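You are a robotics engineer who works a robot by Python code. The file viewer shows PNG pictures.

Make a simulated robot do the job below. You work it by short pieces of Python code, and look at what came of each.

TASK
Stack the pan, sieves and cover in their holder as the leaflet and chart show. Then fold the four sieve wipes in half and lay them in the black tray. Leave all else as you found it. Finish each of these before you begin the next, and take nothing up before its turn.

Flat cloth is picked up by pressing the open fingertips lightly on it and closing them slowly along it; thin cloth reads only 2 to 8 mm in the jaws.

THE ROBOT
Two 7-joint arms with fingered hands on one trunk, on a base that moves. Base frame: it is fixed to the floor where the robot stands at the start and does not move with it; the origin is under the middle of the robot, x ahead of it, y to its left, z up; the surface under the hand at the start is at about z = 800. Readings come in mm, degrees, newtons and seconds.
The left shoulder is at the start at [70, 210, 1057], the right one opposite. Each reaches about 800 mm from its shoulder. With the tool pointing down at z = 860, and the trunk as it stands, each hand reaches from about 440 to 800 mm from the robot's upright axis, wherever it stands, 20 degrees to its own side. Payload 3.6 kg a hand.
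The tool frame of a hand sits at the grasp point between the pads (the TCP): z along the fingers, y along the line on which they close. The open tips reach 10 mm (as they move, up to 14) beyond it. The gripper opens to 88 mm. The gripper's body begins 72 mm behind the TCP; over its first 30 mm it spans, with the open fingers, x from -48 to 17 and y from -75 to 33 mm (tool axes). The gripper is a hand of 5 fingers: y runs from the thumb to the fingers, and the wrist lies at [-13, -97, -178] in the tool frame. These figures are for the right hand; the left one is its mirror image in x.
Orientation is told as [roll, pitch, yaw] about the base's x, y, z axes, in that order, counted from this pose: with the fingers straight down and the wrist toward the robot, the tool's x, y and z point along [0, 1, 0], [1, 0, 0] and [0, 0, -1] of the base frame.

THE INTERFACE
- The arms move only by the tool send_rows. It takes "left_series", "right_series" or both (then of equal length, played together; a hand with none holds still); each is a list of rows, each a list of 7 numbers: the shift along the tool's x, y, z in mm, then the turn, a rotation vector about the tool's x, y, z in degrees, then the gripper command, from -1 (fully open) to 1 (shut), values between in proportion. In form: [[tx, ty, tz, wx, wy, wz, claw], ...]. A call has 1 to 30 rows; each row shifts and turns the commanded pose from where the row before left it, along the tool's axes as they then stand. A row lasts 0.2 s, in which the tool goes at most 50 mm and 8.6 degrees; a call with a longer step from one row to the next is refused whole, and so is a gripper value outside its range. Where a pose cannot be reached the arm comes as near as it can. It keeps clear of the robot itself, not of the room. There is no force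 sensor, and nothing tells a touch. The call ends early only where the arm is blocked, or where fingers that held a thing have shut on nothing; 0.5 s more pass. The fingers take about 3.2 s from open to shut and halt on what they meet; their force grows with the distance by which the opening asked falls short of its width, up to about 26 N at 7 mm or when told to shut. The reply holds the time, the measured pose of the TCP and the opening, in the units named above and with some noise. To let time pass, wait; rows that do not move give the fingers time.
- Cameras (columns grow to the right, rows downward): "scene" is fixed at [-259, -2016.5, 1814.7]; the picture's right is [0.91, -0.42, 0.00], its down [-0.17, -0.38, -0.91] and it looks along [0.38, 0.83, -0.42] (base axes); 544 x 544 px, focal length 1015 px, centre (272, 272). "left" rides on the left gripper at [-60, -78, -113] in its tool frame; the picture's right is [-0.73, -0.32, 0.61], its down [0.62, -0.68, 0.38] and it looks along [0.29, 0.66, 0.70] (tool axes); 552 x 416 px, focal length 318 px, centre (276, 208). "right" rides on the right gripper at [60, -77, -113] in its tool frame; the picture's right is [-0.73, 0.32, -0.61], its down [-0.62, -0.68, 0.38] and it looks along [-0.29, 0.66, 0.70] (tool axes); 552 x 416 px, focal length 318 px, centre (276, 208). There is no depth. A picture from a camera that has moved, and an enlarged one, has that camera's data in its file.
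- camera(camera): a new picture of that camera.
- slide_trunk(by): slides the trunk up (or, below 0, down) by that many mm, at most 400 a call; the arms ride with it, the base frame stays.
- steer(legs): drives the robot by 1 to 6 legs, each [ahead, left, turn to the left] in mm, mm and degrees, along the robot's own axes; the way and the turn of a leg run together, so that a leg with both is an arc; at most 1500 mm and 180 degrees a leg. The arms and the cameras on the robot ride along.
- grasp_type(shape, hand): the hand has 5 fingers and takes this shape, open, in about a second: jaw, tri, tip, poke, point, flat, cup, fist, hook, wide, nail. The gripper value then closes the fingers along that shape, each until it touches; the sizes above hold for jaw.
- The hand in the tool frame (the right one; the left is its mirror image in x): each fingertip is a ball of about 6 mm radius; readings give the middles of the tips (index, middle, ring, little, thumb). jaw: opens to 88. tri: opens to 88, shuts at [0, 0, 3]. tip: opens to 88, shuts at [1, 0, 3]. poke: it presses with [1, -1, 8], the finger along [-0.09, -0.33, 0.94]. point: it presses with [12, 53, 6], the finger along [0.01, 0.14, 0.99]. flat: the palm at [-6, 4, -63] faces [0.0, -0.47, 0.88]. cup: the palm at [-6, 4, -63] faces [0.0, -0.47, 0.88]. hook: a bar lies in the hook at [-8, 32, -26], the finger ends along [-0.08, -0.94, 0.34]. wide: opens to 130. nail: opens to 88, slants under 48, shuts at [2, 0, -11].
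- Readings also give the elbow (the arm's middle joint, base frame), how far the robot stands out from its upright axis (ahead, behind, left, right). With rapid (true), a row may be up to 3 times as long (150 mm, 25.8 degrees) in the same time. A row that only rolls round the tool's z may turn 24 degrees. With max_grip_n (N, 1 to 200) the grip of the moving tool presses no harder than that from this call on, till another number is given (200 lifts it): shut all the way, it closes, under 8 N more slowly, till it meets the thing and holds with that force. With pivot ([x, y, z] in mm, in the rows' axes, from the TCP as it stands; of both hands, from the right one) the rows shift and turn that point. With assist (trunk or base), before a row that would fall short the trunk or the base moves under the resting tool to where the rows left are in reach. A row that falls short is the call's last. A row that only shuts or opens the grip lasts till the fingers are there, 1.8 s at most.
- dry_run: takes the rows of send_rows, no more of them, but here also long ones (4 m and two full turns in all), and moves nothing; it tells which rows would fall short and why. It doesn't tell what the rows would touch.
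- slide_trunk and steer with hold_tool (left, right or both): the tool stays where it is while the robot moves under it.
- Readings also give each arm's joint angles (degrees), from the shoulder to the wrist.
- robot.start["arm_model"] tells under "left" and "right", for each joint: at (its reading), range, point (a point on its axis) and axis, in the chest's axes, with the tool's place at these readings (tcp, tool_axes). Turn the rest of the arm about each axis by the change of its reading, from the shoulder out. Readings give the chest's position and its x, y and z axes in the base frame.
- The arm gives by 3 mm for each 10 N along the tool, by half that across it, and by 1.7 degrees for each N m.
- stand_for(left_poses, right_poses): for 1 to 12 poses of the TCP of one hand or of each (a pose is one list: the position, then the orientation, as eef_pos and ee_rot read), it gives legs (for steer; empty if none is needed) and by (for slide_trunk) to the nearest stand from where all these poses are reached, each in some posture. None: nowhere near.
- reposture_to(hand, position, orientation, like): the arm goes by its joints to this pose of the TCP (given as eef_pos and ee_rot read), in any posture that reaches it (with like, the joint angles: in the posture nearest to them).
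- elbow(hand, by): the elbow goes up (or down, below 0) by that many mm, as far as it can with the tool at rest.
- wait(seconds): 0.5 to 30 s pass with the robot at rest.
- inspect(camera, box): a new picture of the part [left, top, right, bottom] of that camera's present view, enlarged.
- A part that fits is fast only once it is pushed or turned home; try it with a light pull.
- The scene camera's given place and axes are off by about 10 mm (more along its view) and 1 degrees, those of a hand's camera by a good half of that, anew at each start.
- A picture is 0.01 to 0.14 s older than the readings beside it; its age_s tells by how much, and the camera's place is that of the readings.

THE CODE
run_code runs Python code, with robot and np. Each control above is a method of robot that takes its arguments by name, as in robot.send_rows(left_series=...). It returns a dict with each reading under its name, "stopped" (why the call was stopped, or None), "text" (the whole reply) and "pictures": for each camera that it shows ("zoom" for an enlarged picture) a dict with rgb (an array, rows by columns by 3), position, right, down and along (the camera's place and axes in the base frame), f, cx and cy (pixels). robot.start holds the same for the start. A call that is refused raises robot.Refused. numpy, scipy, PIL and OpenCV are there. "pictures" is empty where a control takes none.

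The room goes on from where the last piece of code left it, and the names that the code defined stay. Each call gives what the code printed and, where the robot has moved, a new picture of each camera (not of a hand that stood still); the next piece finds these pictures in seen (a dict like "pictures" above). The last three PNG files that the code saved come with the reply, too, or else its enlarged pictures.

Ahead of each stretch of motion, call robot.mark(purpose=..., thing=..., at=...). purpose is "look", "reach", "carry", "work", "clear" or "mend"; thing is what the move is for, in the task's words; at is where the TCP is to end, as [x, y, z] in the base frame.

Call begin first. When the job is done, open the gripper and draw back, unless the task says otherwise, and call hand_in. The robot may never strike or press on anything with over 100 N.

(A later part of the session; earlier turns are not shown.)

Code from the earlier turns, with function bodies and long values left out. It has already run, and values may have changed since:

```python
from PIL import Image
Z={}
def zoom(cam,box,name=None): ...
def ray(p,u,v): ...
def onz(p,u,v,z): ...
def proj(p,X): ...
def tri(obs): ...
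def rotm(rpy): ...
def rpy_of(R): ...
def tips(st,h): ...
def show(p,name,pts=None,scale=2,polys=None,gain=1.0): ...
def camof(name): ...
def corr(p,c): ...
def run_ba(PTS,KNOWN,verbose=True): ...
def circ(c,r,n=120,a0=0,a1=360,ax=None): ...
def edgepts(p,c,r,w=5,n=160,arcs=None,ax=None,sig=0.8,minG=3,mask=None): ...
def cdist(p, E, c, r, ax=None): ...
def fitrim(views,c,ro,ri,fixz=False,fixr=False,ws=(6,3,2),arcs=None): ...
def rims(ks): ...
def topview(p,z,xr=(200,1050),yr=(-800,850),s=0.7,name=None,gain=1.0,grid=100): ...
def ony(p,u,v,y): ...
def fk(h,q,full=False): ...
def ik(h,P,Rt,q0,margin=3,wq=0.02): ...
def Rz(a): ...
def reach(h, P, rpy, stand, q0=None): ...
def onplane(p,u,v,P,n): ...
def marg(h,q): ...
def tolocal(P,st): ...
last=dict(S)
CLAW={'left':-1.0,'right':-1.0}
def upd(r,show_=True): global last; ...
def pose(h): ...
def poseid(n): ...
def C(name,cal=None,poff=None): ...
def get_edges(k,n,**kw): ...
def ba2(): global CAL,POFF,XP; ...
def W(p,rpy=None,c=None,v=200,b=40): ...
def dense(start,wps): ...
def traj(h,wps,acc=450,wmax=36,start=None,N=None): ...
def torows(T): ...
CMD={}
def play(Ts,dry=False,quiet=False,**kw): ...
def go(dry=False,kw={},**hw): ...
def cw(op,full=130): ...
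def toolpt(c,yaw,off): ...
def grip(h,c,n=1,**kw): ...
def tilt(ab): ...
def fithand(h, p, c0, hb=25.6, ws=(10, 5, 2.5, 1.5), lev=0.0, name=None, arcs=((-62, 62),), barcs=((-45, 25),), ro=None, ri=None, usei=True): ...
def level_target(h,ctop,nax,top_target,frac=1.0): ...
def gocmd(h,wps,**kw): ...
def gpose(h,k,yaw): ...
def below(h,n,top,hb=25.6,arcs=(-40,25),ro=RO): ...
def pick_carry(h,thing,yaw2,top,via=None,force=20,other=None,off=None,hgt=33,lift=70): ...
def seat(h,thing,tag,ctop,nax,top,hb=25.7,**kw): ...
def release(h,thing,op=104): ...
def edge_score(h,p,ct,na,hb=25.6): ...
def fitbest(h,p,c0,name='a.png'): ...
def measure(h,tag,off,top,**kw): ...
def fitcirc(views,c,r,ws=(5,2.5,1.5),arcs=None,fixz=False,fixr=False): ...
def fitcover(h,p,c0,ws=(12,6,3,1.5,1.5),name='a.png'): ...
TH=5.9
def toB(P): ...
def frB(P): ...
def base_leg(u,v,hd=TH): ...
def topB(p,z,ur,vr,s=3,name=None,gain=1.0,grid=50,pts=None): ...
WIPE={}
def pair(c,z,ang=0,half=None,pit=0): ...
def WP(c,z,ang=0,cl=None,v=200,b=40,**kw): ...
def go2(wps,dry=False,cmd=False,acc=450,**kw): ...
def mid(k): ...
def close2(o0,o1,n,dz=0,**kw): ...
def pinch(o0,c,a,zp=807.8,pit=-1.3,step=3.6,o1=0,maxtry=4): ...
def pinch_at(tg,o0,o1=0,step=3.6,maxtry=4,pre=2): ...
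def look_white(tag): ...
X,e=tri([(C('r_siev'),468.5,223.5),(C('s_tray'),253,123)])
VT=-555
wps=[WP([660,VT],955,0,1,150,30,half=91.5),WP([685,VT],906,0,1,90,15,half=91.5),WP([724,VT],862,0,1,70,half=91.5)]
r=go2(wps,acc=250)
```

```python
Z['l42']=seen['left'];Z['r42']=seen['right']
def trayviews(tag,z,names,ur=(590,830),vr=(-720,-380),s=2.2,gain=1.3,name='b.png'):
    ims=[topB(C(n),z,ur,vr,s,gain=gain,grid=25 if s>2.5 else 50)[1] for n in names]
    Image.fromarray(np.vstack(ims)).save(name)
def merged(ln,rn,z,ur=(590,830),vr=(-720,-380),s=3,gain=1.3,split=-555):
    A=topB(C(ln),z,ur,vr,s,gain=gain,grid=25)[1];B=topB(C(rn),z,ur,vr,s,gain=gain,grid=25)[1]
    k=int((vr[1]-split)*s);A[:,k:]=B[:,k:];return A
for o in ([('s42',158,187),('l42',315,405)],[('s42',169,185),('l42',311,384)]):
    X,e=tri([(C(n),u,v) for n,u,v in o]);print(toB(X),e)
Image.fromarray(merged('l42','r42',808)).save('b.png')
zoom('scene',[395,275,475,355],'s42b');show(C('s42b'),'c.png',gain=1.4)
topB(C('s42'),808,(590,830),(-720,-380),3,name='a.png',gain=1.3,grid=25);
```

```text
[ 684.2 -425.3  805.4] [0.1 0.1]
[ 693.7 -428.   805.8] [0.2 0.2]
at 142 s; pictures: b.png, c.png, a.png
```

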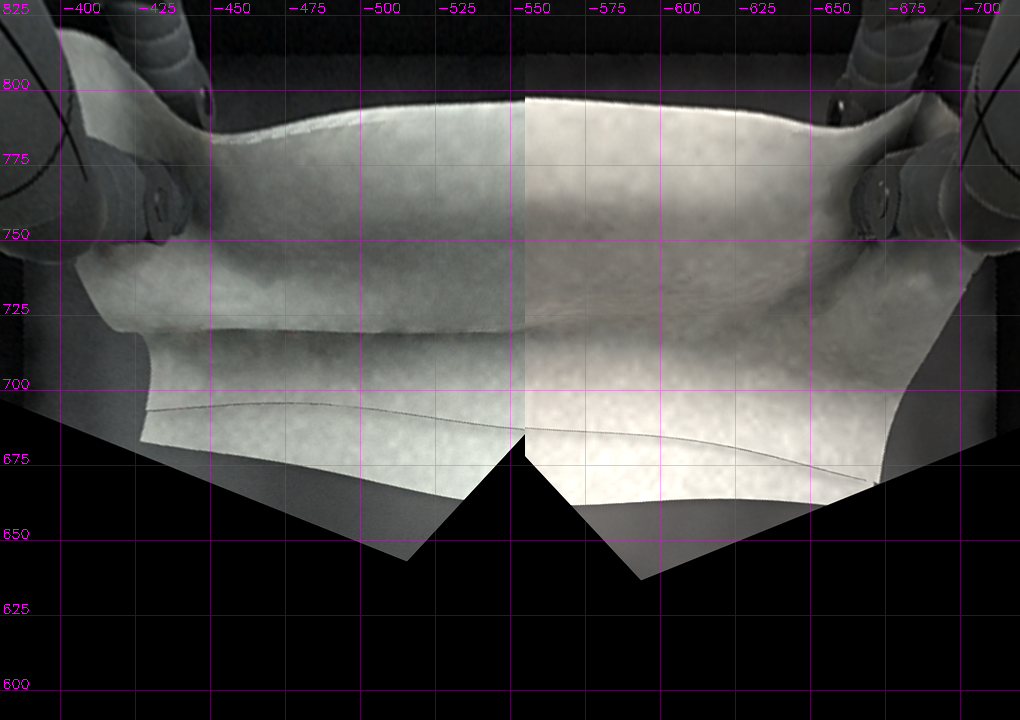

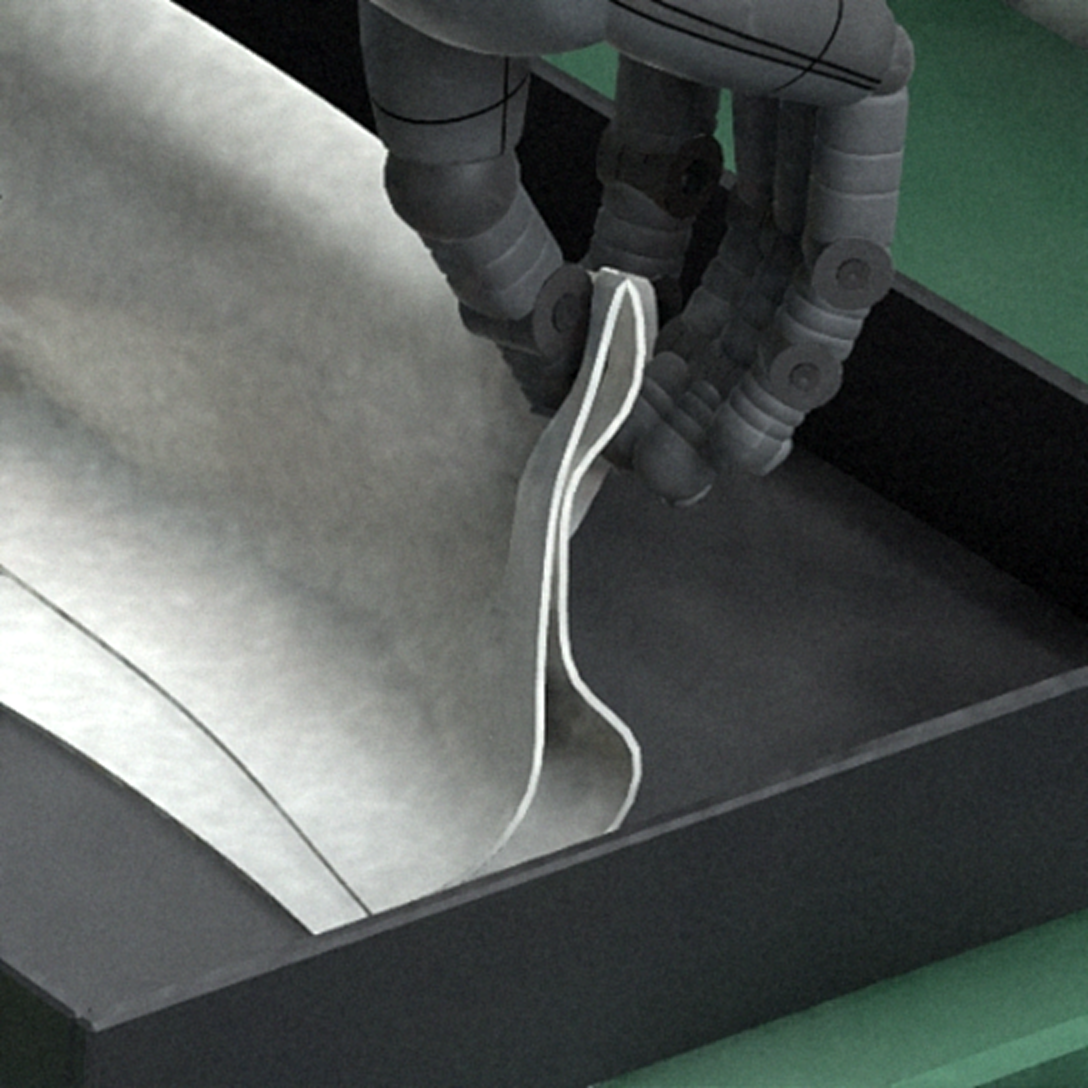

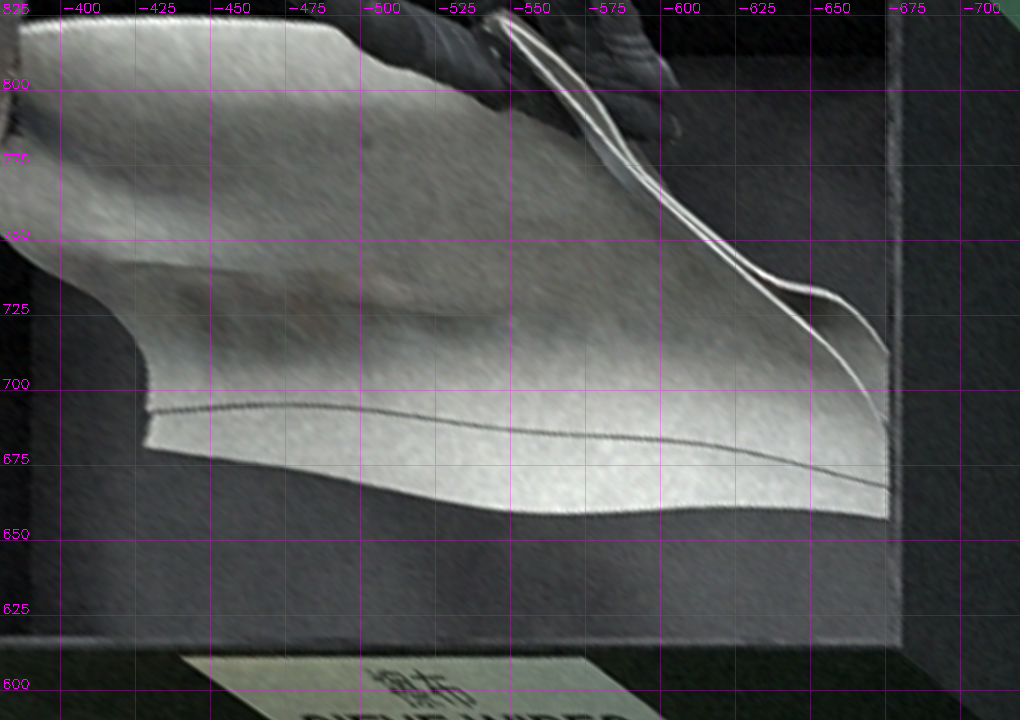

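```python
RV=Rz(TH)@rotm([0,0,0])
def WB(l,r,cl=None,v=60,b=10,R=None):
    R=RV if R is None else R
    return {'left':W(frB(l),R,cl,v,b),'right':W(frB(r),R,cl,v,b)}
wps=[WB([748,-463.5,841],[736,-646.5,841],1,50),WB([762,-464,823],[744,-646.5,823],1,40)]
r=go2(wps,acc=200)
def look_tray(tag,z=806,box=(395,275,475,355)):
    for h in('left','right'): Z[h[0]+tag]=robot.camera(camera=h)['pictures'][h]
    zoom('scene',[290,215,510,435],'s'+tag);show(C('s'+tag),'a.png',gain=1.4)
    Image.fromarray(merged('l'+tag,'r'+tag,z)).save('b.png')
    zoom('scene',list(box),'s'+tag+'b');show(C('s'+tag+'b'),'c.png',gain=1.4)
look_tray('43',box=(405,280,485,360))
```

```text
t 144.4 stopped None
  left [806.0, -383.4, 823.1] [-0.1, 0.1, 5.9] w 8.0 q [83.2, 6.2, -111.9, 40.2, 74.0, -41.6, 49.8]
  right [807.3, -566.4, 823.5] [0.3, 0.1, 5.9] w 0.8 q [87.6, 14.1, -117.9, 54.5, 70.8, -40.2, 59.8]
  base [96.8, -540.9, 6.1] chest [100.6, -537.5, 1142.2]
at 144 s; pictures: scene, right, left, a.png, b.png, c.png
```

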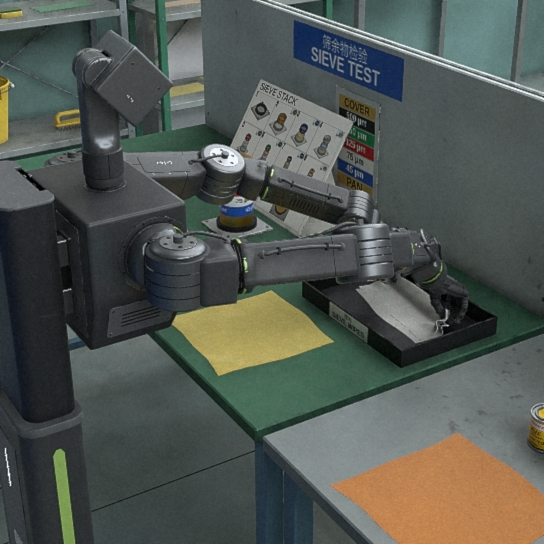

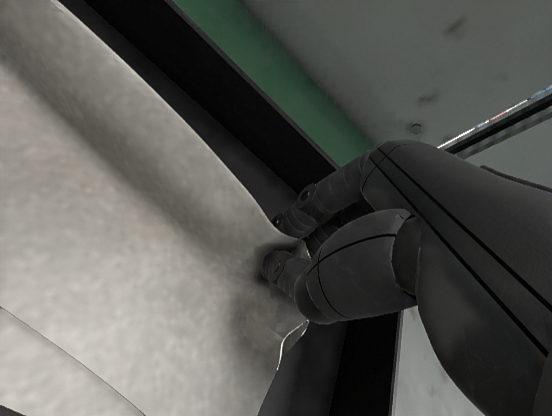

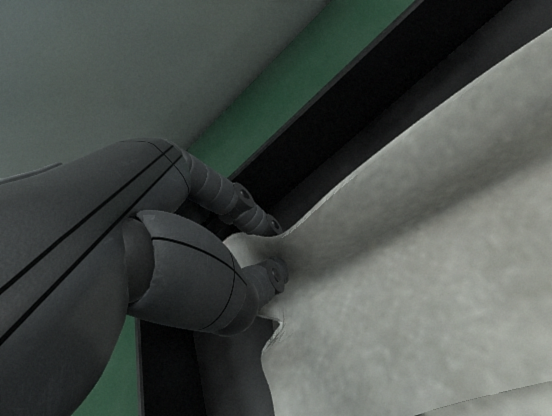

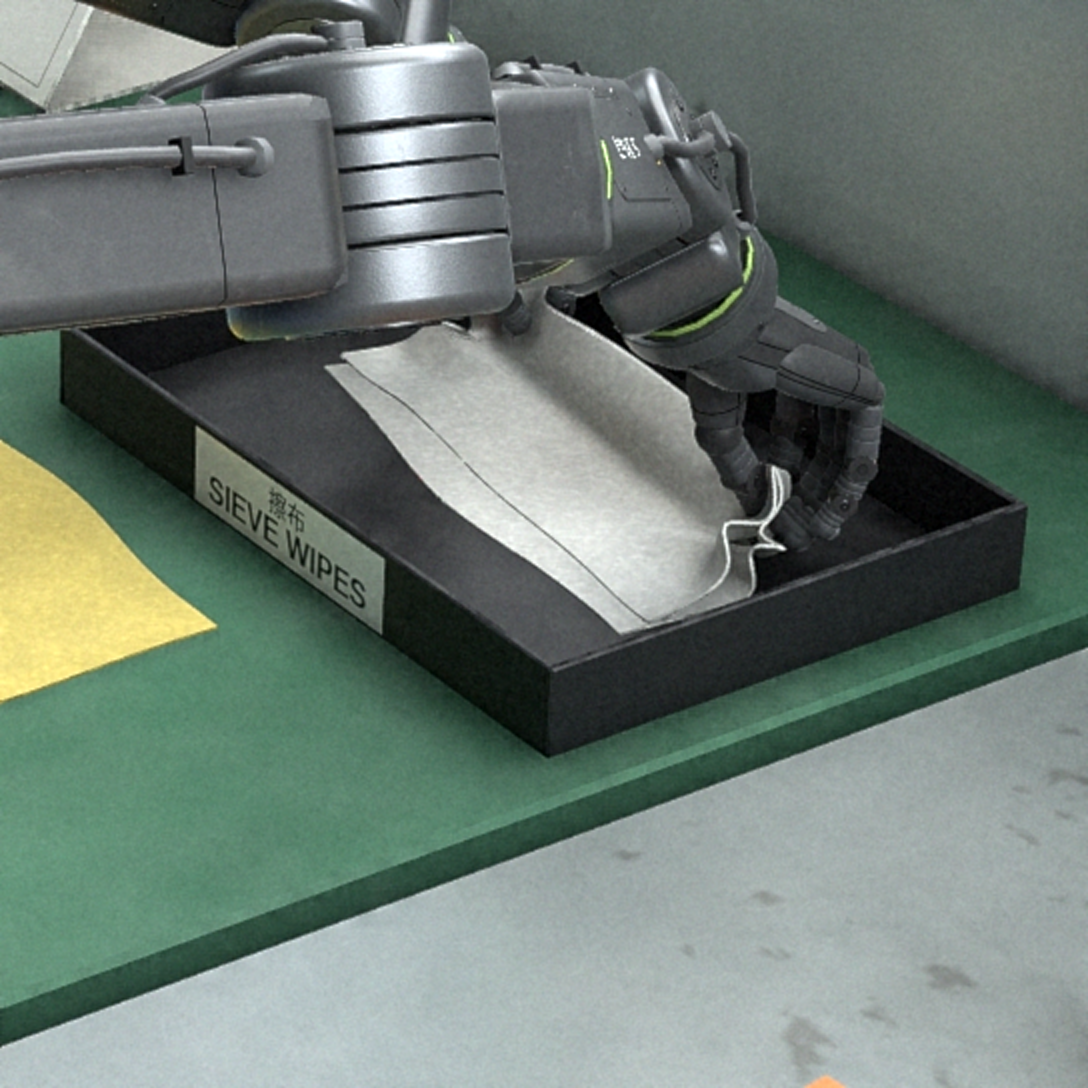

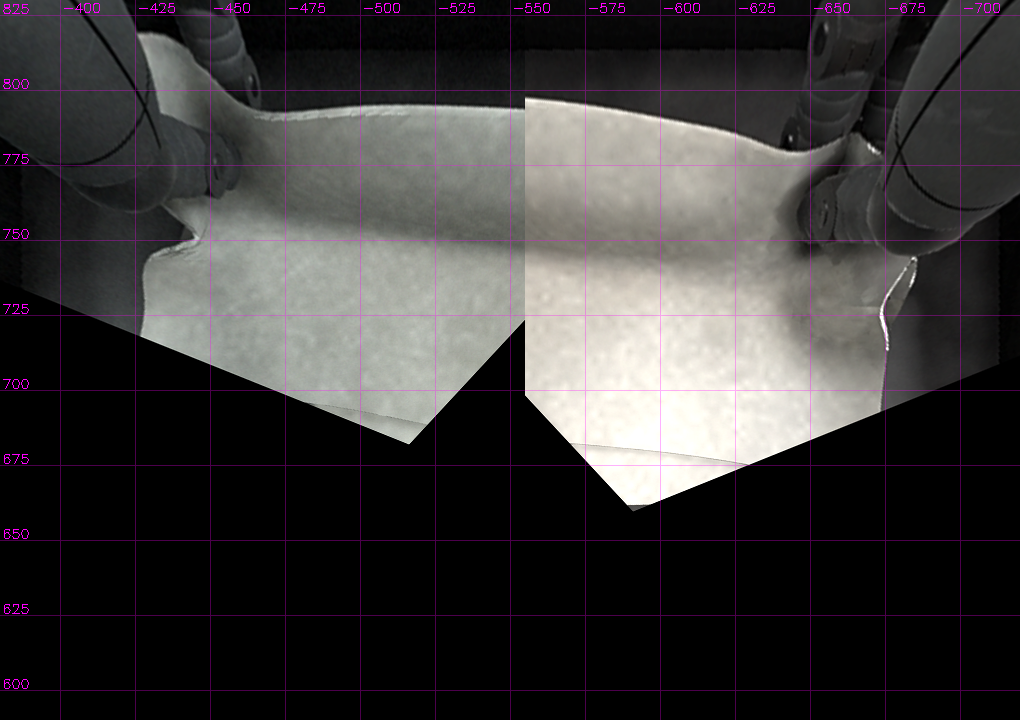

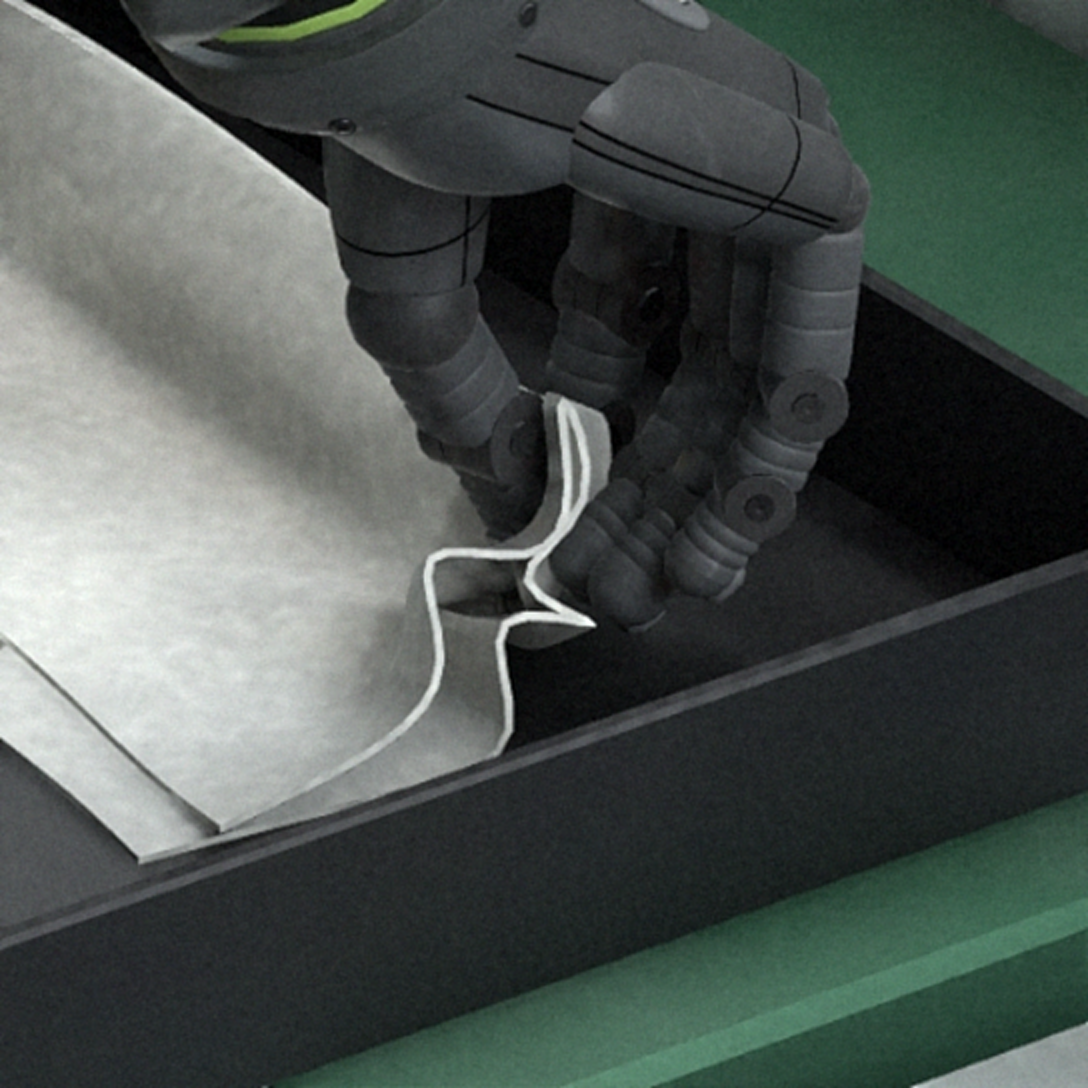

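```python
robot.mark(purpose='clear',thing='white sieve wipe',at=frB([775,VT,870]).tolist())
Ts={}
for h,du,du2 in(('left',14,0),('right',23,11)):
    P,R=CMD[h];e=frB([1,0,0])
    Ts[h]=[(P,R,1)]+[(P+e*du*s,R,cw(30*s)) for s in(.1,.3,.5,.7,.9,1)]+[(P+e*(du+du2*s2)+[0,0,z],R,cw(30)) for z,s2 in((1,.4),(6,.8),(16,1),(30,1),(42,1),(48,1))]
r=play(Ts)
look_tray('44',box=(405,280,485,360))
```

```text
t 148.2 stopped None
  left [818.9, -381.4, 871.6] [-0.1, 0.0, 5.9] w 29.6 q [86.4, 5.9, -107.6, 38.2, 76.5, -46.1, 44.1]
  right [840.8, -563.2, 871.3] [0.2, 0.1, 5.9] w 27.4 q [88.4, 9.2, -112.8, 40.7, 81.3, -43.5, 43.7]
  base [96.8, -540.9, 6.0] chest [101.0, -537.3, 1143.7]
at 148 s; pictures: scene, right, left, a.png, b.png, c.png
```

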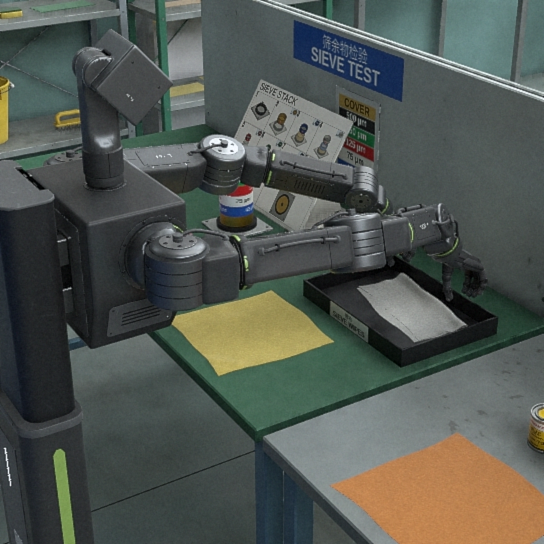

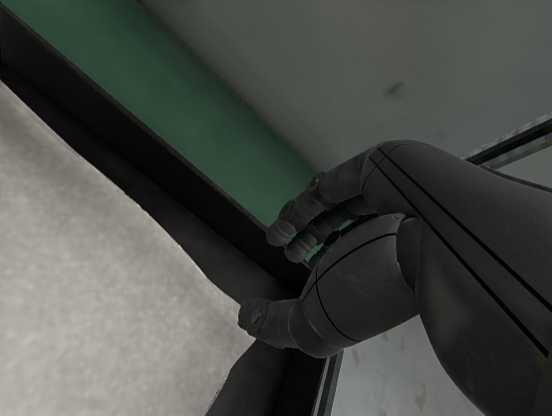

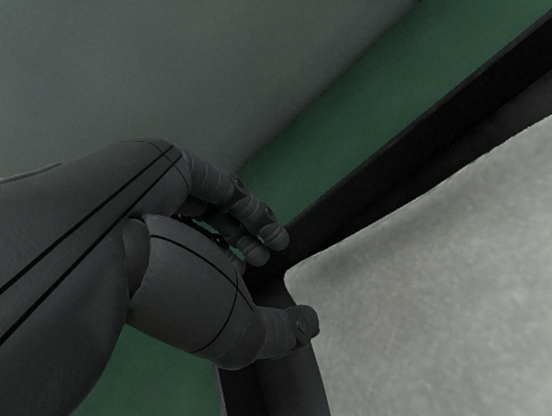

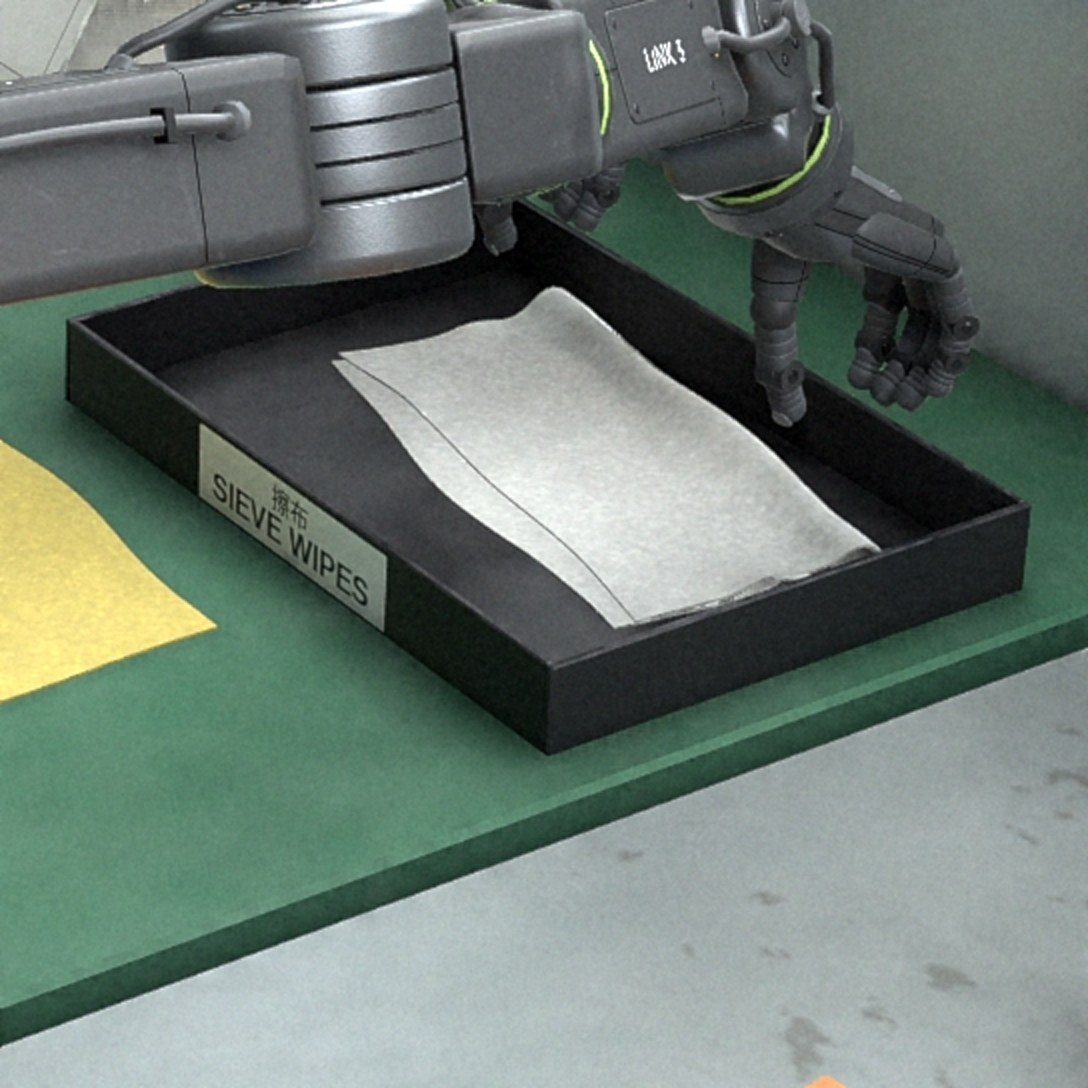

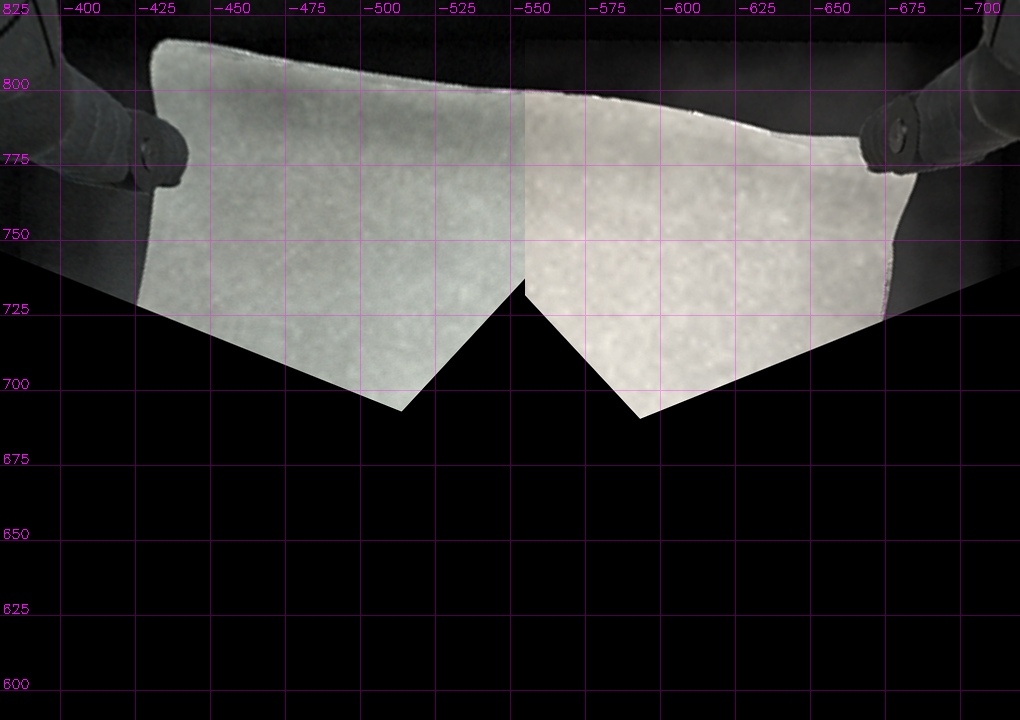

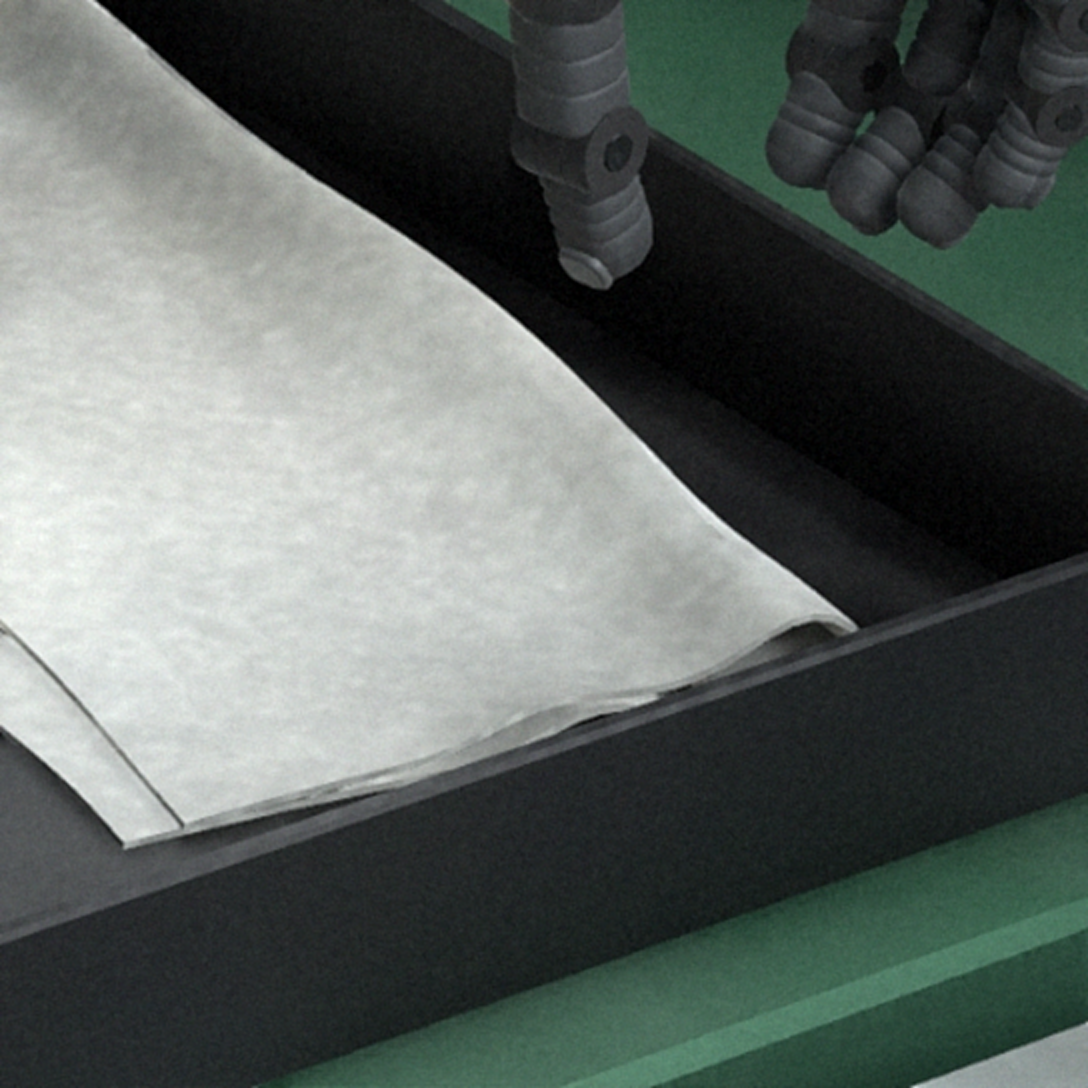

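```python
topB(C('s44'),806,(590,840),(-730,-370),3,name='a.png',gain=1.3,grid=25)
for nm,(u,v),(u0,v0) in [('mp',(33,160),(30,161.5)),('mm',(275,333),(275,335)),('pm',(515,253),(513.5,252))]:
    print(nm,toB(onz(C('s44'),u,v,839)),toB(onz(C('s43'),u0,v0,839)))
a1=topB(C('s44'),839,(560,850),(-740,-360),2.5,gain=2,grid=50)[1];a2=topB(C('s_tray'),839,(560,850),(-740,-360),2.5,gain=2,grid=50)[1]
Image.fromarray(np.vstack([a1,a2])).save('b.png')
for h in('left','right'): print(last[h+'_fingertips'])
```

```text
mp [ 584.6 -379.2  839. ] [ 580.9 -380.1  839. ]
mm [ 582.4 -715.9  839. ] [ 580.6 -718.2  839. ]
pm [ 820.2 -720.4  839. ] [ 820.4 -718.6  839. ]
[[-4.7, 21.2, 3.1], [9.3, 20.9, 2.9], [23.0, 21.9, -0.9], [36.3, 23.4, -10.3], [-0.1, -22.6, 2.7]]
[[5.2, 20.5, 3.4], [-9.0, 21.1, 2.9], [-23.0, 21.2, 0.0], [-36.2, 23.4, -9.6], [0.6, -20.1, 3.4]]
at 148 s; pictures: a.png, b.png
```

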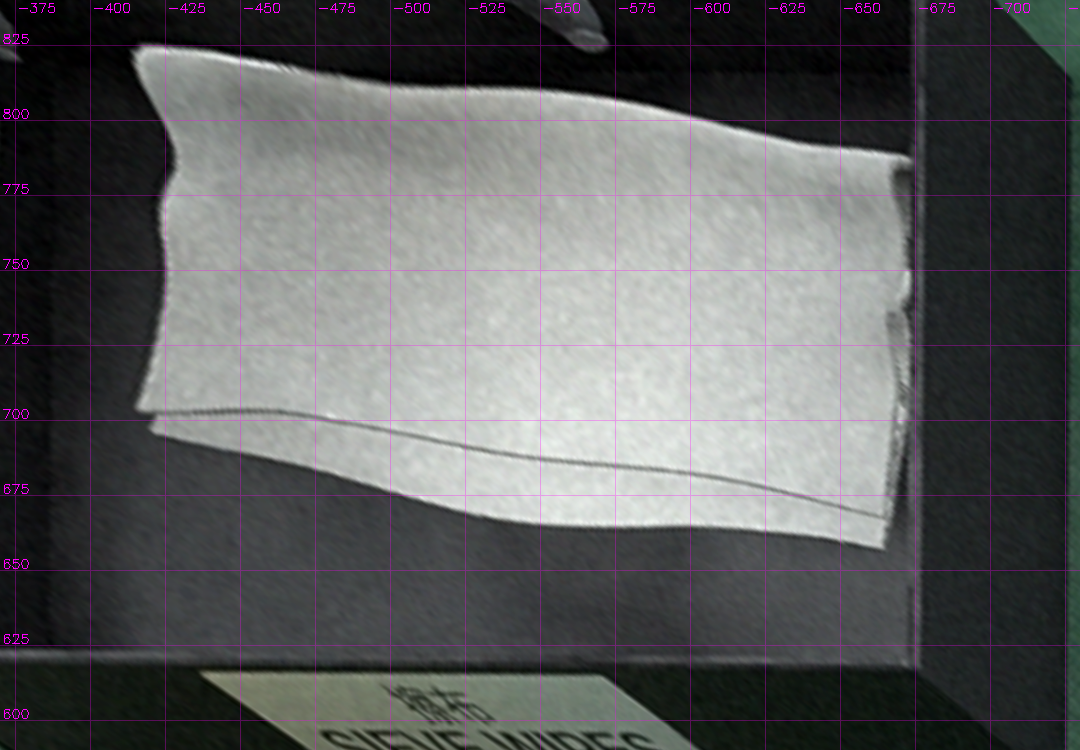

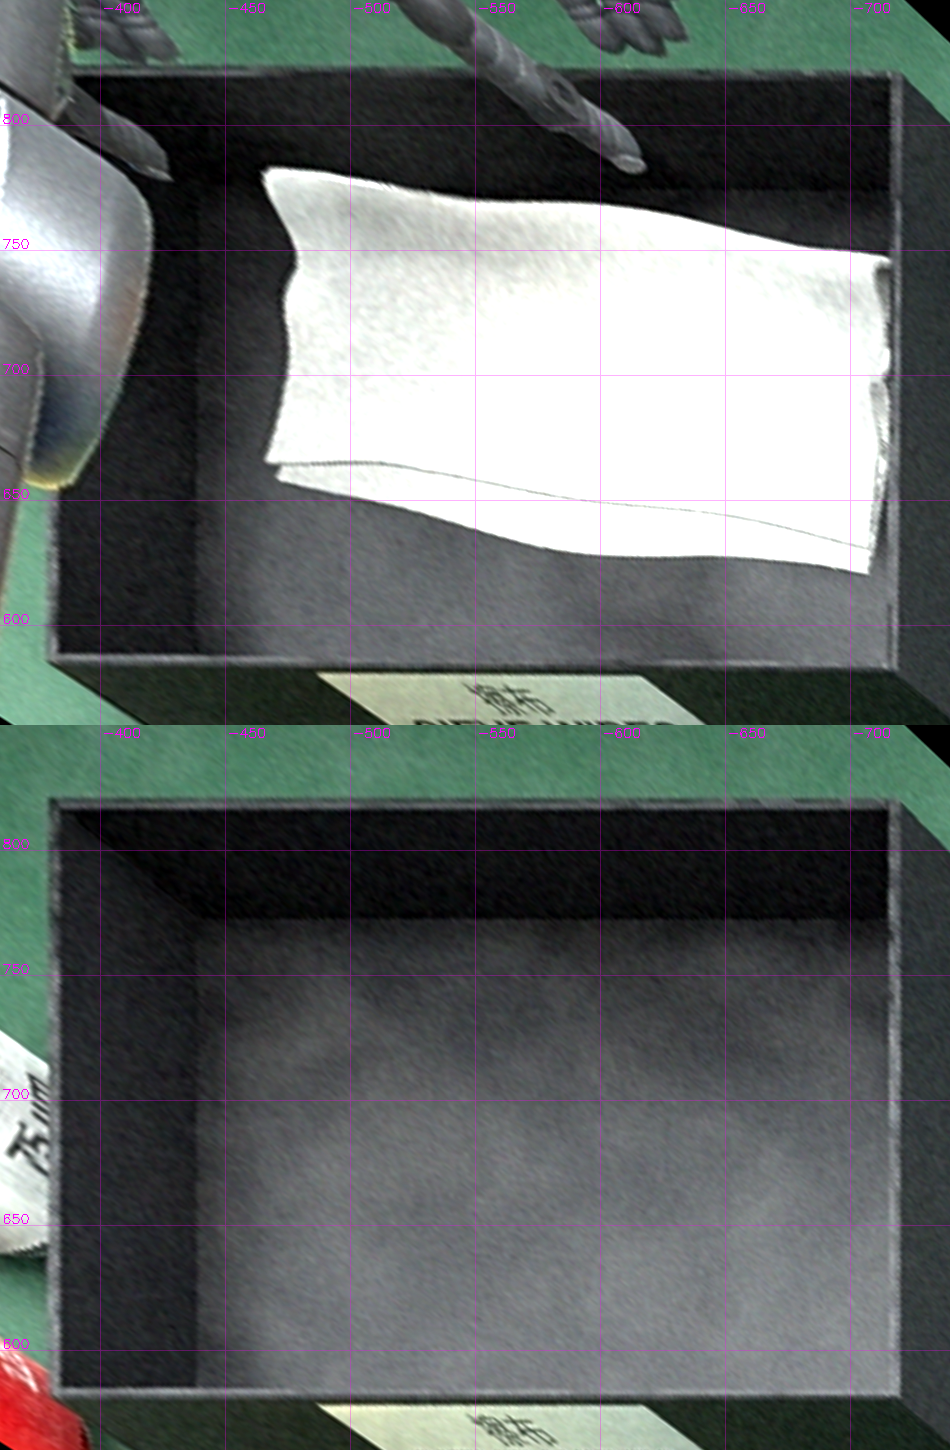

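```python
OP=50
def to_next(k):
    c,a=mid(k);ub,vb=toB([*last['robot x, y, heading'][:2],0])[:2]
    cur=(toB(pose('left')[0])+toB(pose('right')[0]))/2
    wps=[WP([cur[0]-45,cur[1]],915,0,cw(OP),160,40),WP([ub+488,vb],915,a,cw(OP),220,pit=-1.1)]
    robot.mark(purpose='reach',thing=k+' sieve wipe',at=frB([*c,808]).tolist())
    r=go2(wps,quiet=True)
    r=upd(robot.steer(legs=[base_leg(-70,c[1])]))
    for h in('left','right'): print(h,toB(r[h+'_eef_pos']))
to_next('pink')
zoom('scene',[290,215,510,435],'s45t');show(C('s45t'),'a.png',gain=1.4)
zoom('scene',[50,160,200,310],'s45');c,a=mid('pink')
topB(C('s45'),801.3,(260,570),(c[1]-152,c[1]+152),3,name='b.png',pts=WIPE['pink']['cs']);
```

```text
t 155.6 stopped None
  left [396.2, 285.1, 914.4] [0.3, -1.0, 2.4] w 49.2 q [105.4, 35.8, -117.4, 121.6, 49.9, -66.5, 95.5]
  right [402.9, 100.8, 914.3] [0.0, -1.1, 2.2] w 50.0 q [108.3, 34.9, -120.6, 124.6, 50.5, -70.4, 105.2]
  base [-86.9, 148.3, 6.0] chest [-83.2, 147.9, 1142.8]
left [423.4 242.9 914.4]
right [411.1  58.9 914.3]
at 156 s; pictures: scene, right, left, a.png, b.png
```

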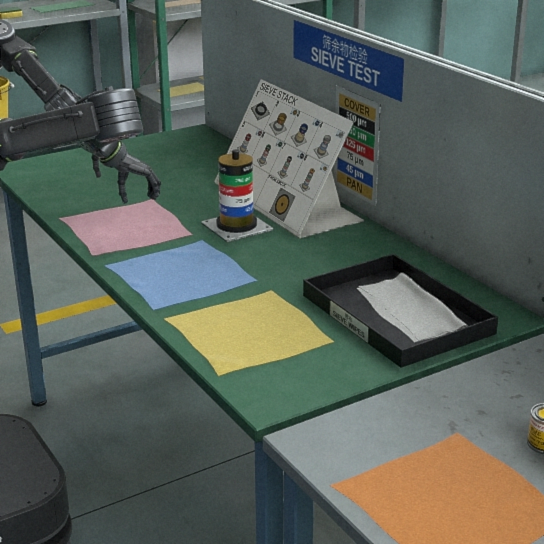

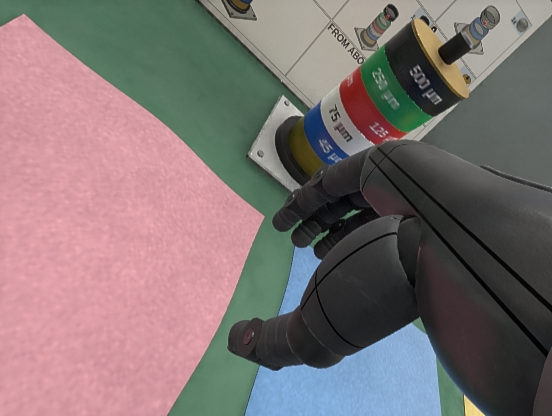

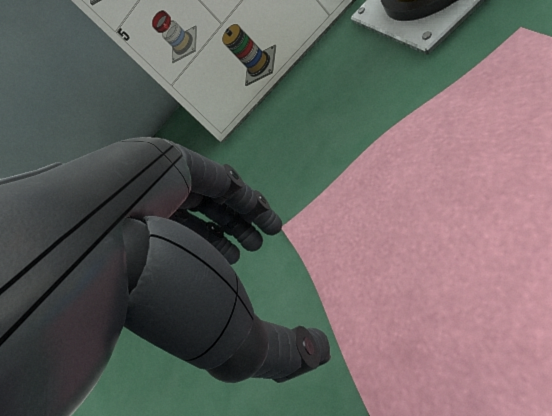

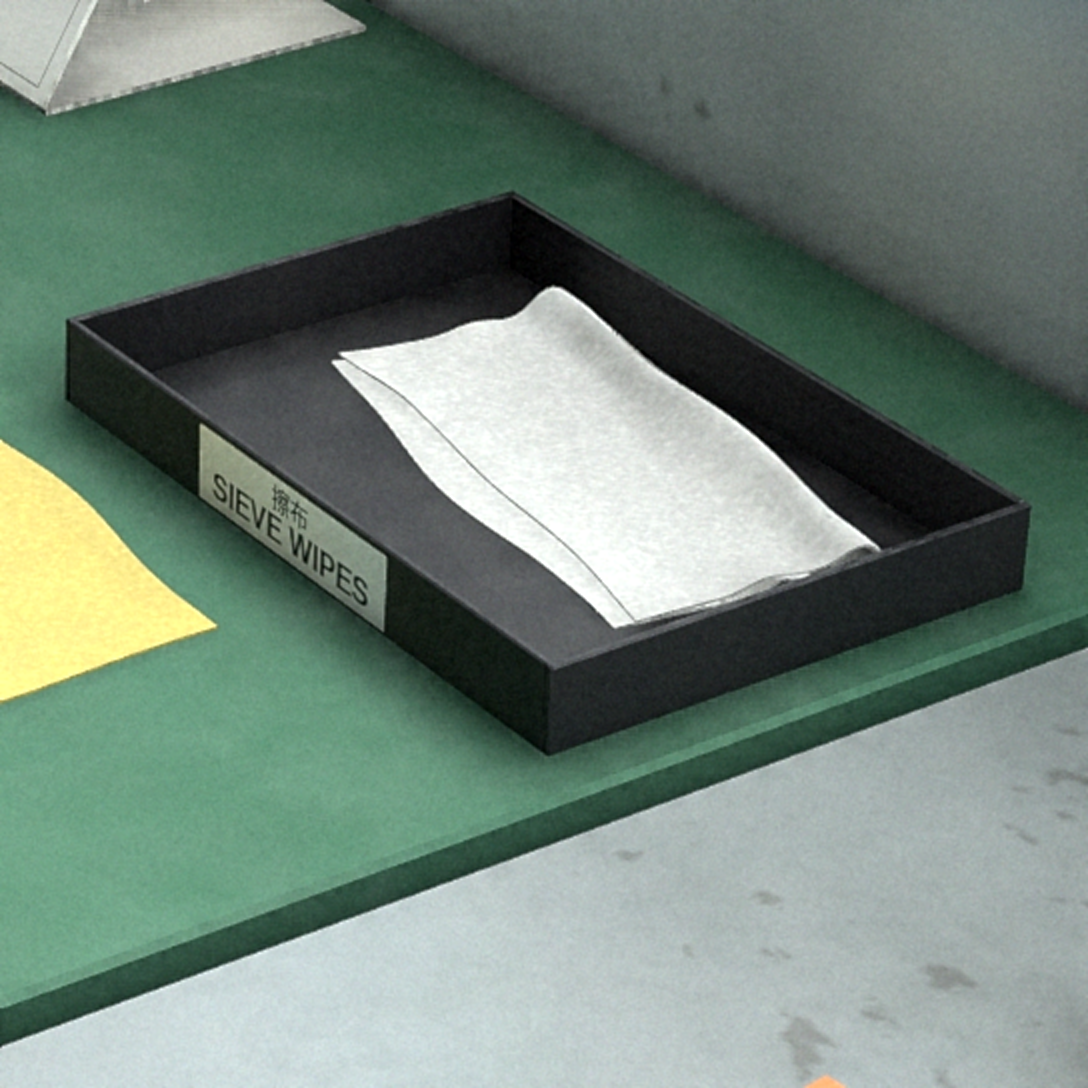

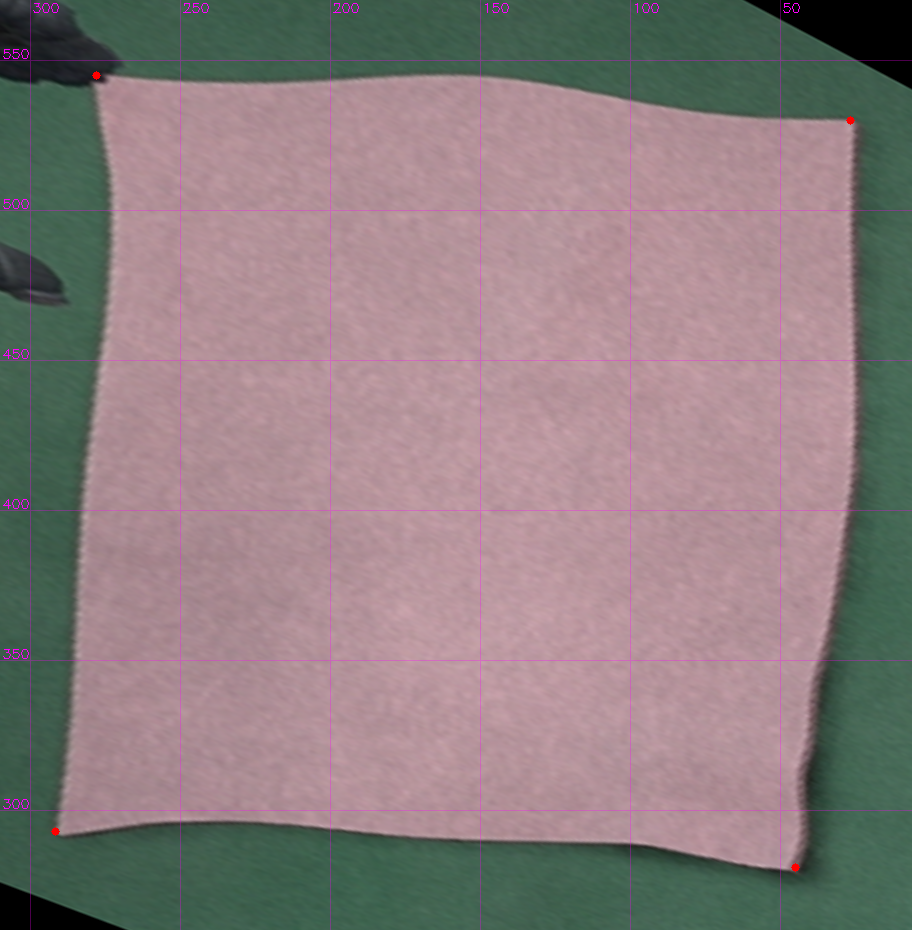

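```python
def gather(k,bias=4,zp=807.3,pit=-1.1,fw=0.42,step=3.8,o1=0,descend=True,o0=None):
    c,a=mid(k);c=np.array([c[0]+bias,WIPE[k]['c'][1]-2]);e=(Rz(a)@[1,0,0])[:2]
    if descend:
        robot.mark(purpose='reach',thing=k+' sieve wipe',at=frB([*c,zp]).tolist())
        r=go2([WP(c,822,a,cw(OP),160,0,pit=pit),WP(c,zp,a,cw(OP),30,pit=pit)],quiet=True)
        print('down',[(toB(r[h+'_eef_pos']).round(1).tolist(),r[h+'_ee_rot'],r[h+'_width']) for h in('left','right')])
    robot.mark(purpose='work',thing=k+' sieve wipe',at=frB([*(c+e*OP*fw),809]).tolist())
    o0=o0 or OP
    at=lambda o:pair(c+e*(OP-o)*fw,zp+(0 if o>14 else 1.7*(14-o)/14),a,pit=pit)
    for t in range(4):
        n=max(int(np.ceil((o0-o1)/step)),1);os_=[o0+(o1-o0)*i/n for i in range(1,n+1)]
        if t>0: os_=[o0]+os_
        if o1==0: os_+=[0]
        rows={h:torows([(*CMD[h],0)]+[(*at(o)[h],cw(o)) for o in os_]) for h in('left','right')}
        r=upd(robot.send_rows(left_series=rows['left'],right_series=rows['right'],max_grip_n=26),False)
        print('t',r['time'],'stopped',r['stopped'],[(r[h+'_width'],toB(r[h+'_eef_pos']).round(1).tolist(),r[h+'_ee_rot']) for h in('left','right')])
        if not r['stopped']:
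            for h in rows: CMD[h]=at(o1)[h];CLAW[h]=cw(o1)
            break
        for h in rows: CMD[h]=pose(h)
        if 'held thing' not in r['stopped']: break
        o0=max(min(r['left_width'],r['right_width']),o1+1)
    for h in('left','right'): print(h,r[h+'_fingertips'],toB(tips(last,h))[[0,1,4],0].round(1))
    return r
SBOX={'pink':[50,150,205,305],'blue':[95,190,270,365],'yellow':[155,230,345,420]}
def look_wipe(k,tag):
    c,a=mid(k)
    zoom('scene',SBOX[k],'s'+tag);show(C('s'+tag),'a.png',gain=1.2)
    for h in('left','right'): Z[h[0]+tag]=robot.camera(camera=h)['pictures'][h]
    a0=topB(C('s'+tag),801.3,(280,580),(c[1]-150,c[1]+150),2)[1]
    a1=merged('l'+tag,'r'+tag,801.3,(280,580),(c[1]-150,c[1]+150),2,1.0,c[1])
    Image.fromarray(np.hstack([a1,a0])).save('b.png')
r=gather('pink')
look_wipe('pink','46')
```

```text
down [([422.0, 246.1, 809.9], [0.2, -1.0, 2.4], 48.2), ([411.3, 62.9, 810.4], [0.0, -1.1, 2.2], 49.6)]
t 161.4 stopped stopped in row 15 (left hand): the held thing left the tool; the commanded pose is now the measured one [(0.0, [444.0, 245.3, 810.2], [0.3, -1.1, 2.4]), (0.0, [433.2, 62.1, 810.3], [0.0, -1.2, 2.7])]
t 167.2 stopped None [(0.0, [444.2, 244.5, 808.8], [0.3, -1.0, 2.4]), (0.0, [433.4, 60.4, 809.2], [0.0, -1.2, 2.6])]
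left [[-5.8, 0.0, 2.1], [8.3, -6.1, 0.6], [22.8, -1.1, -0.5], [35.7, 0.2, -10.2], [1.7, 14.9, -3.7]] [443.9 438.6 459.1]
right [[5.4, -0.1, 3.1], [-9.1, -3.5, -0.2], [-23.0, -2.2, 0.0], [-36.3, 0.8, -9.8], [-1.2, 15.0, -4.2]] [433.7 429.4 448.2]
at 169 s; pictures: scene, right, left, a.png, b.png
```

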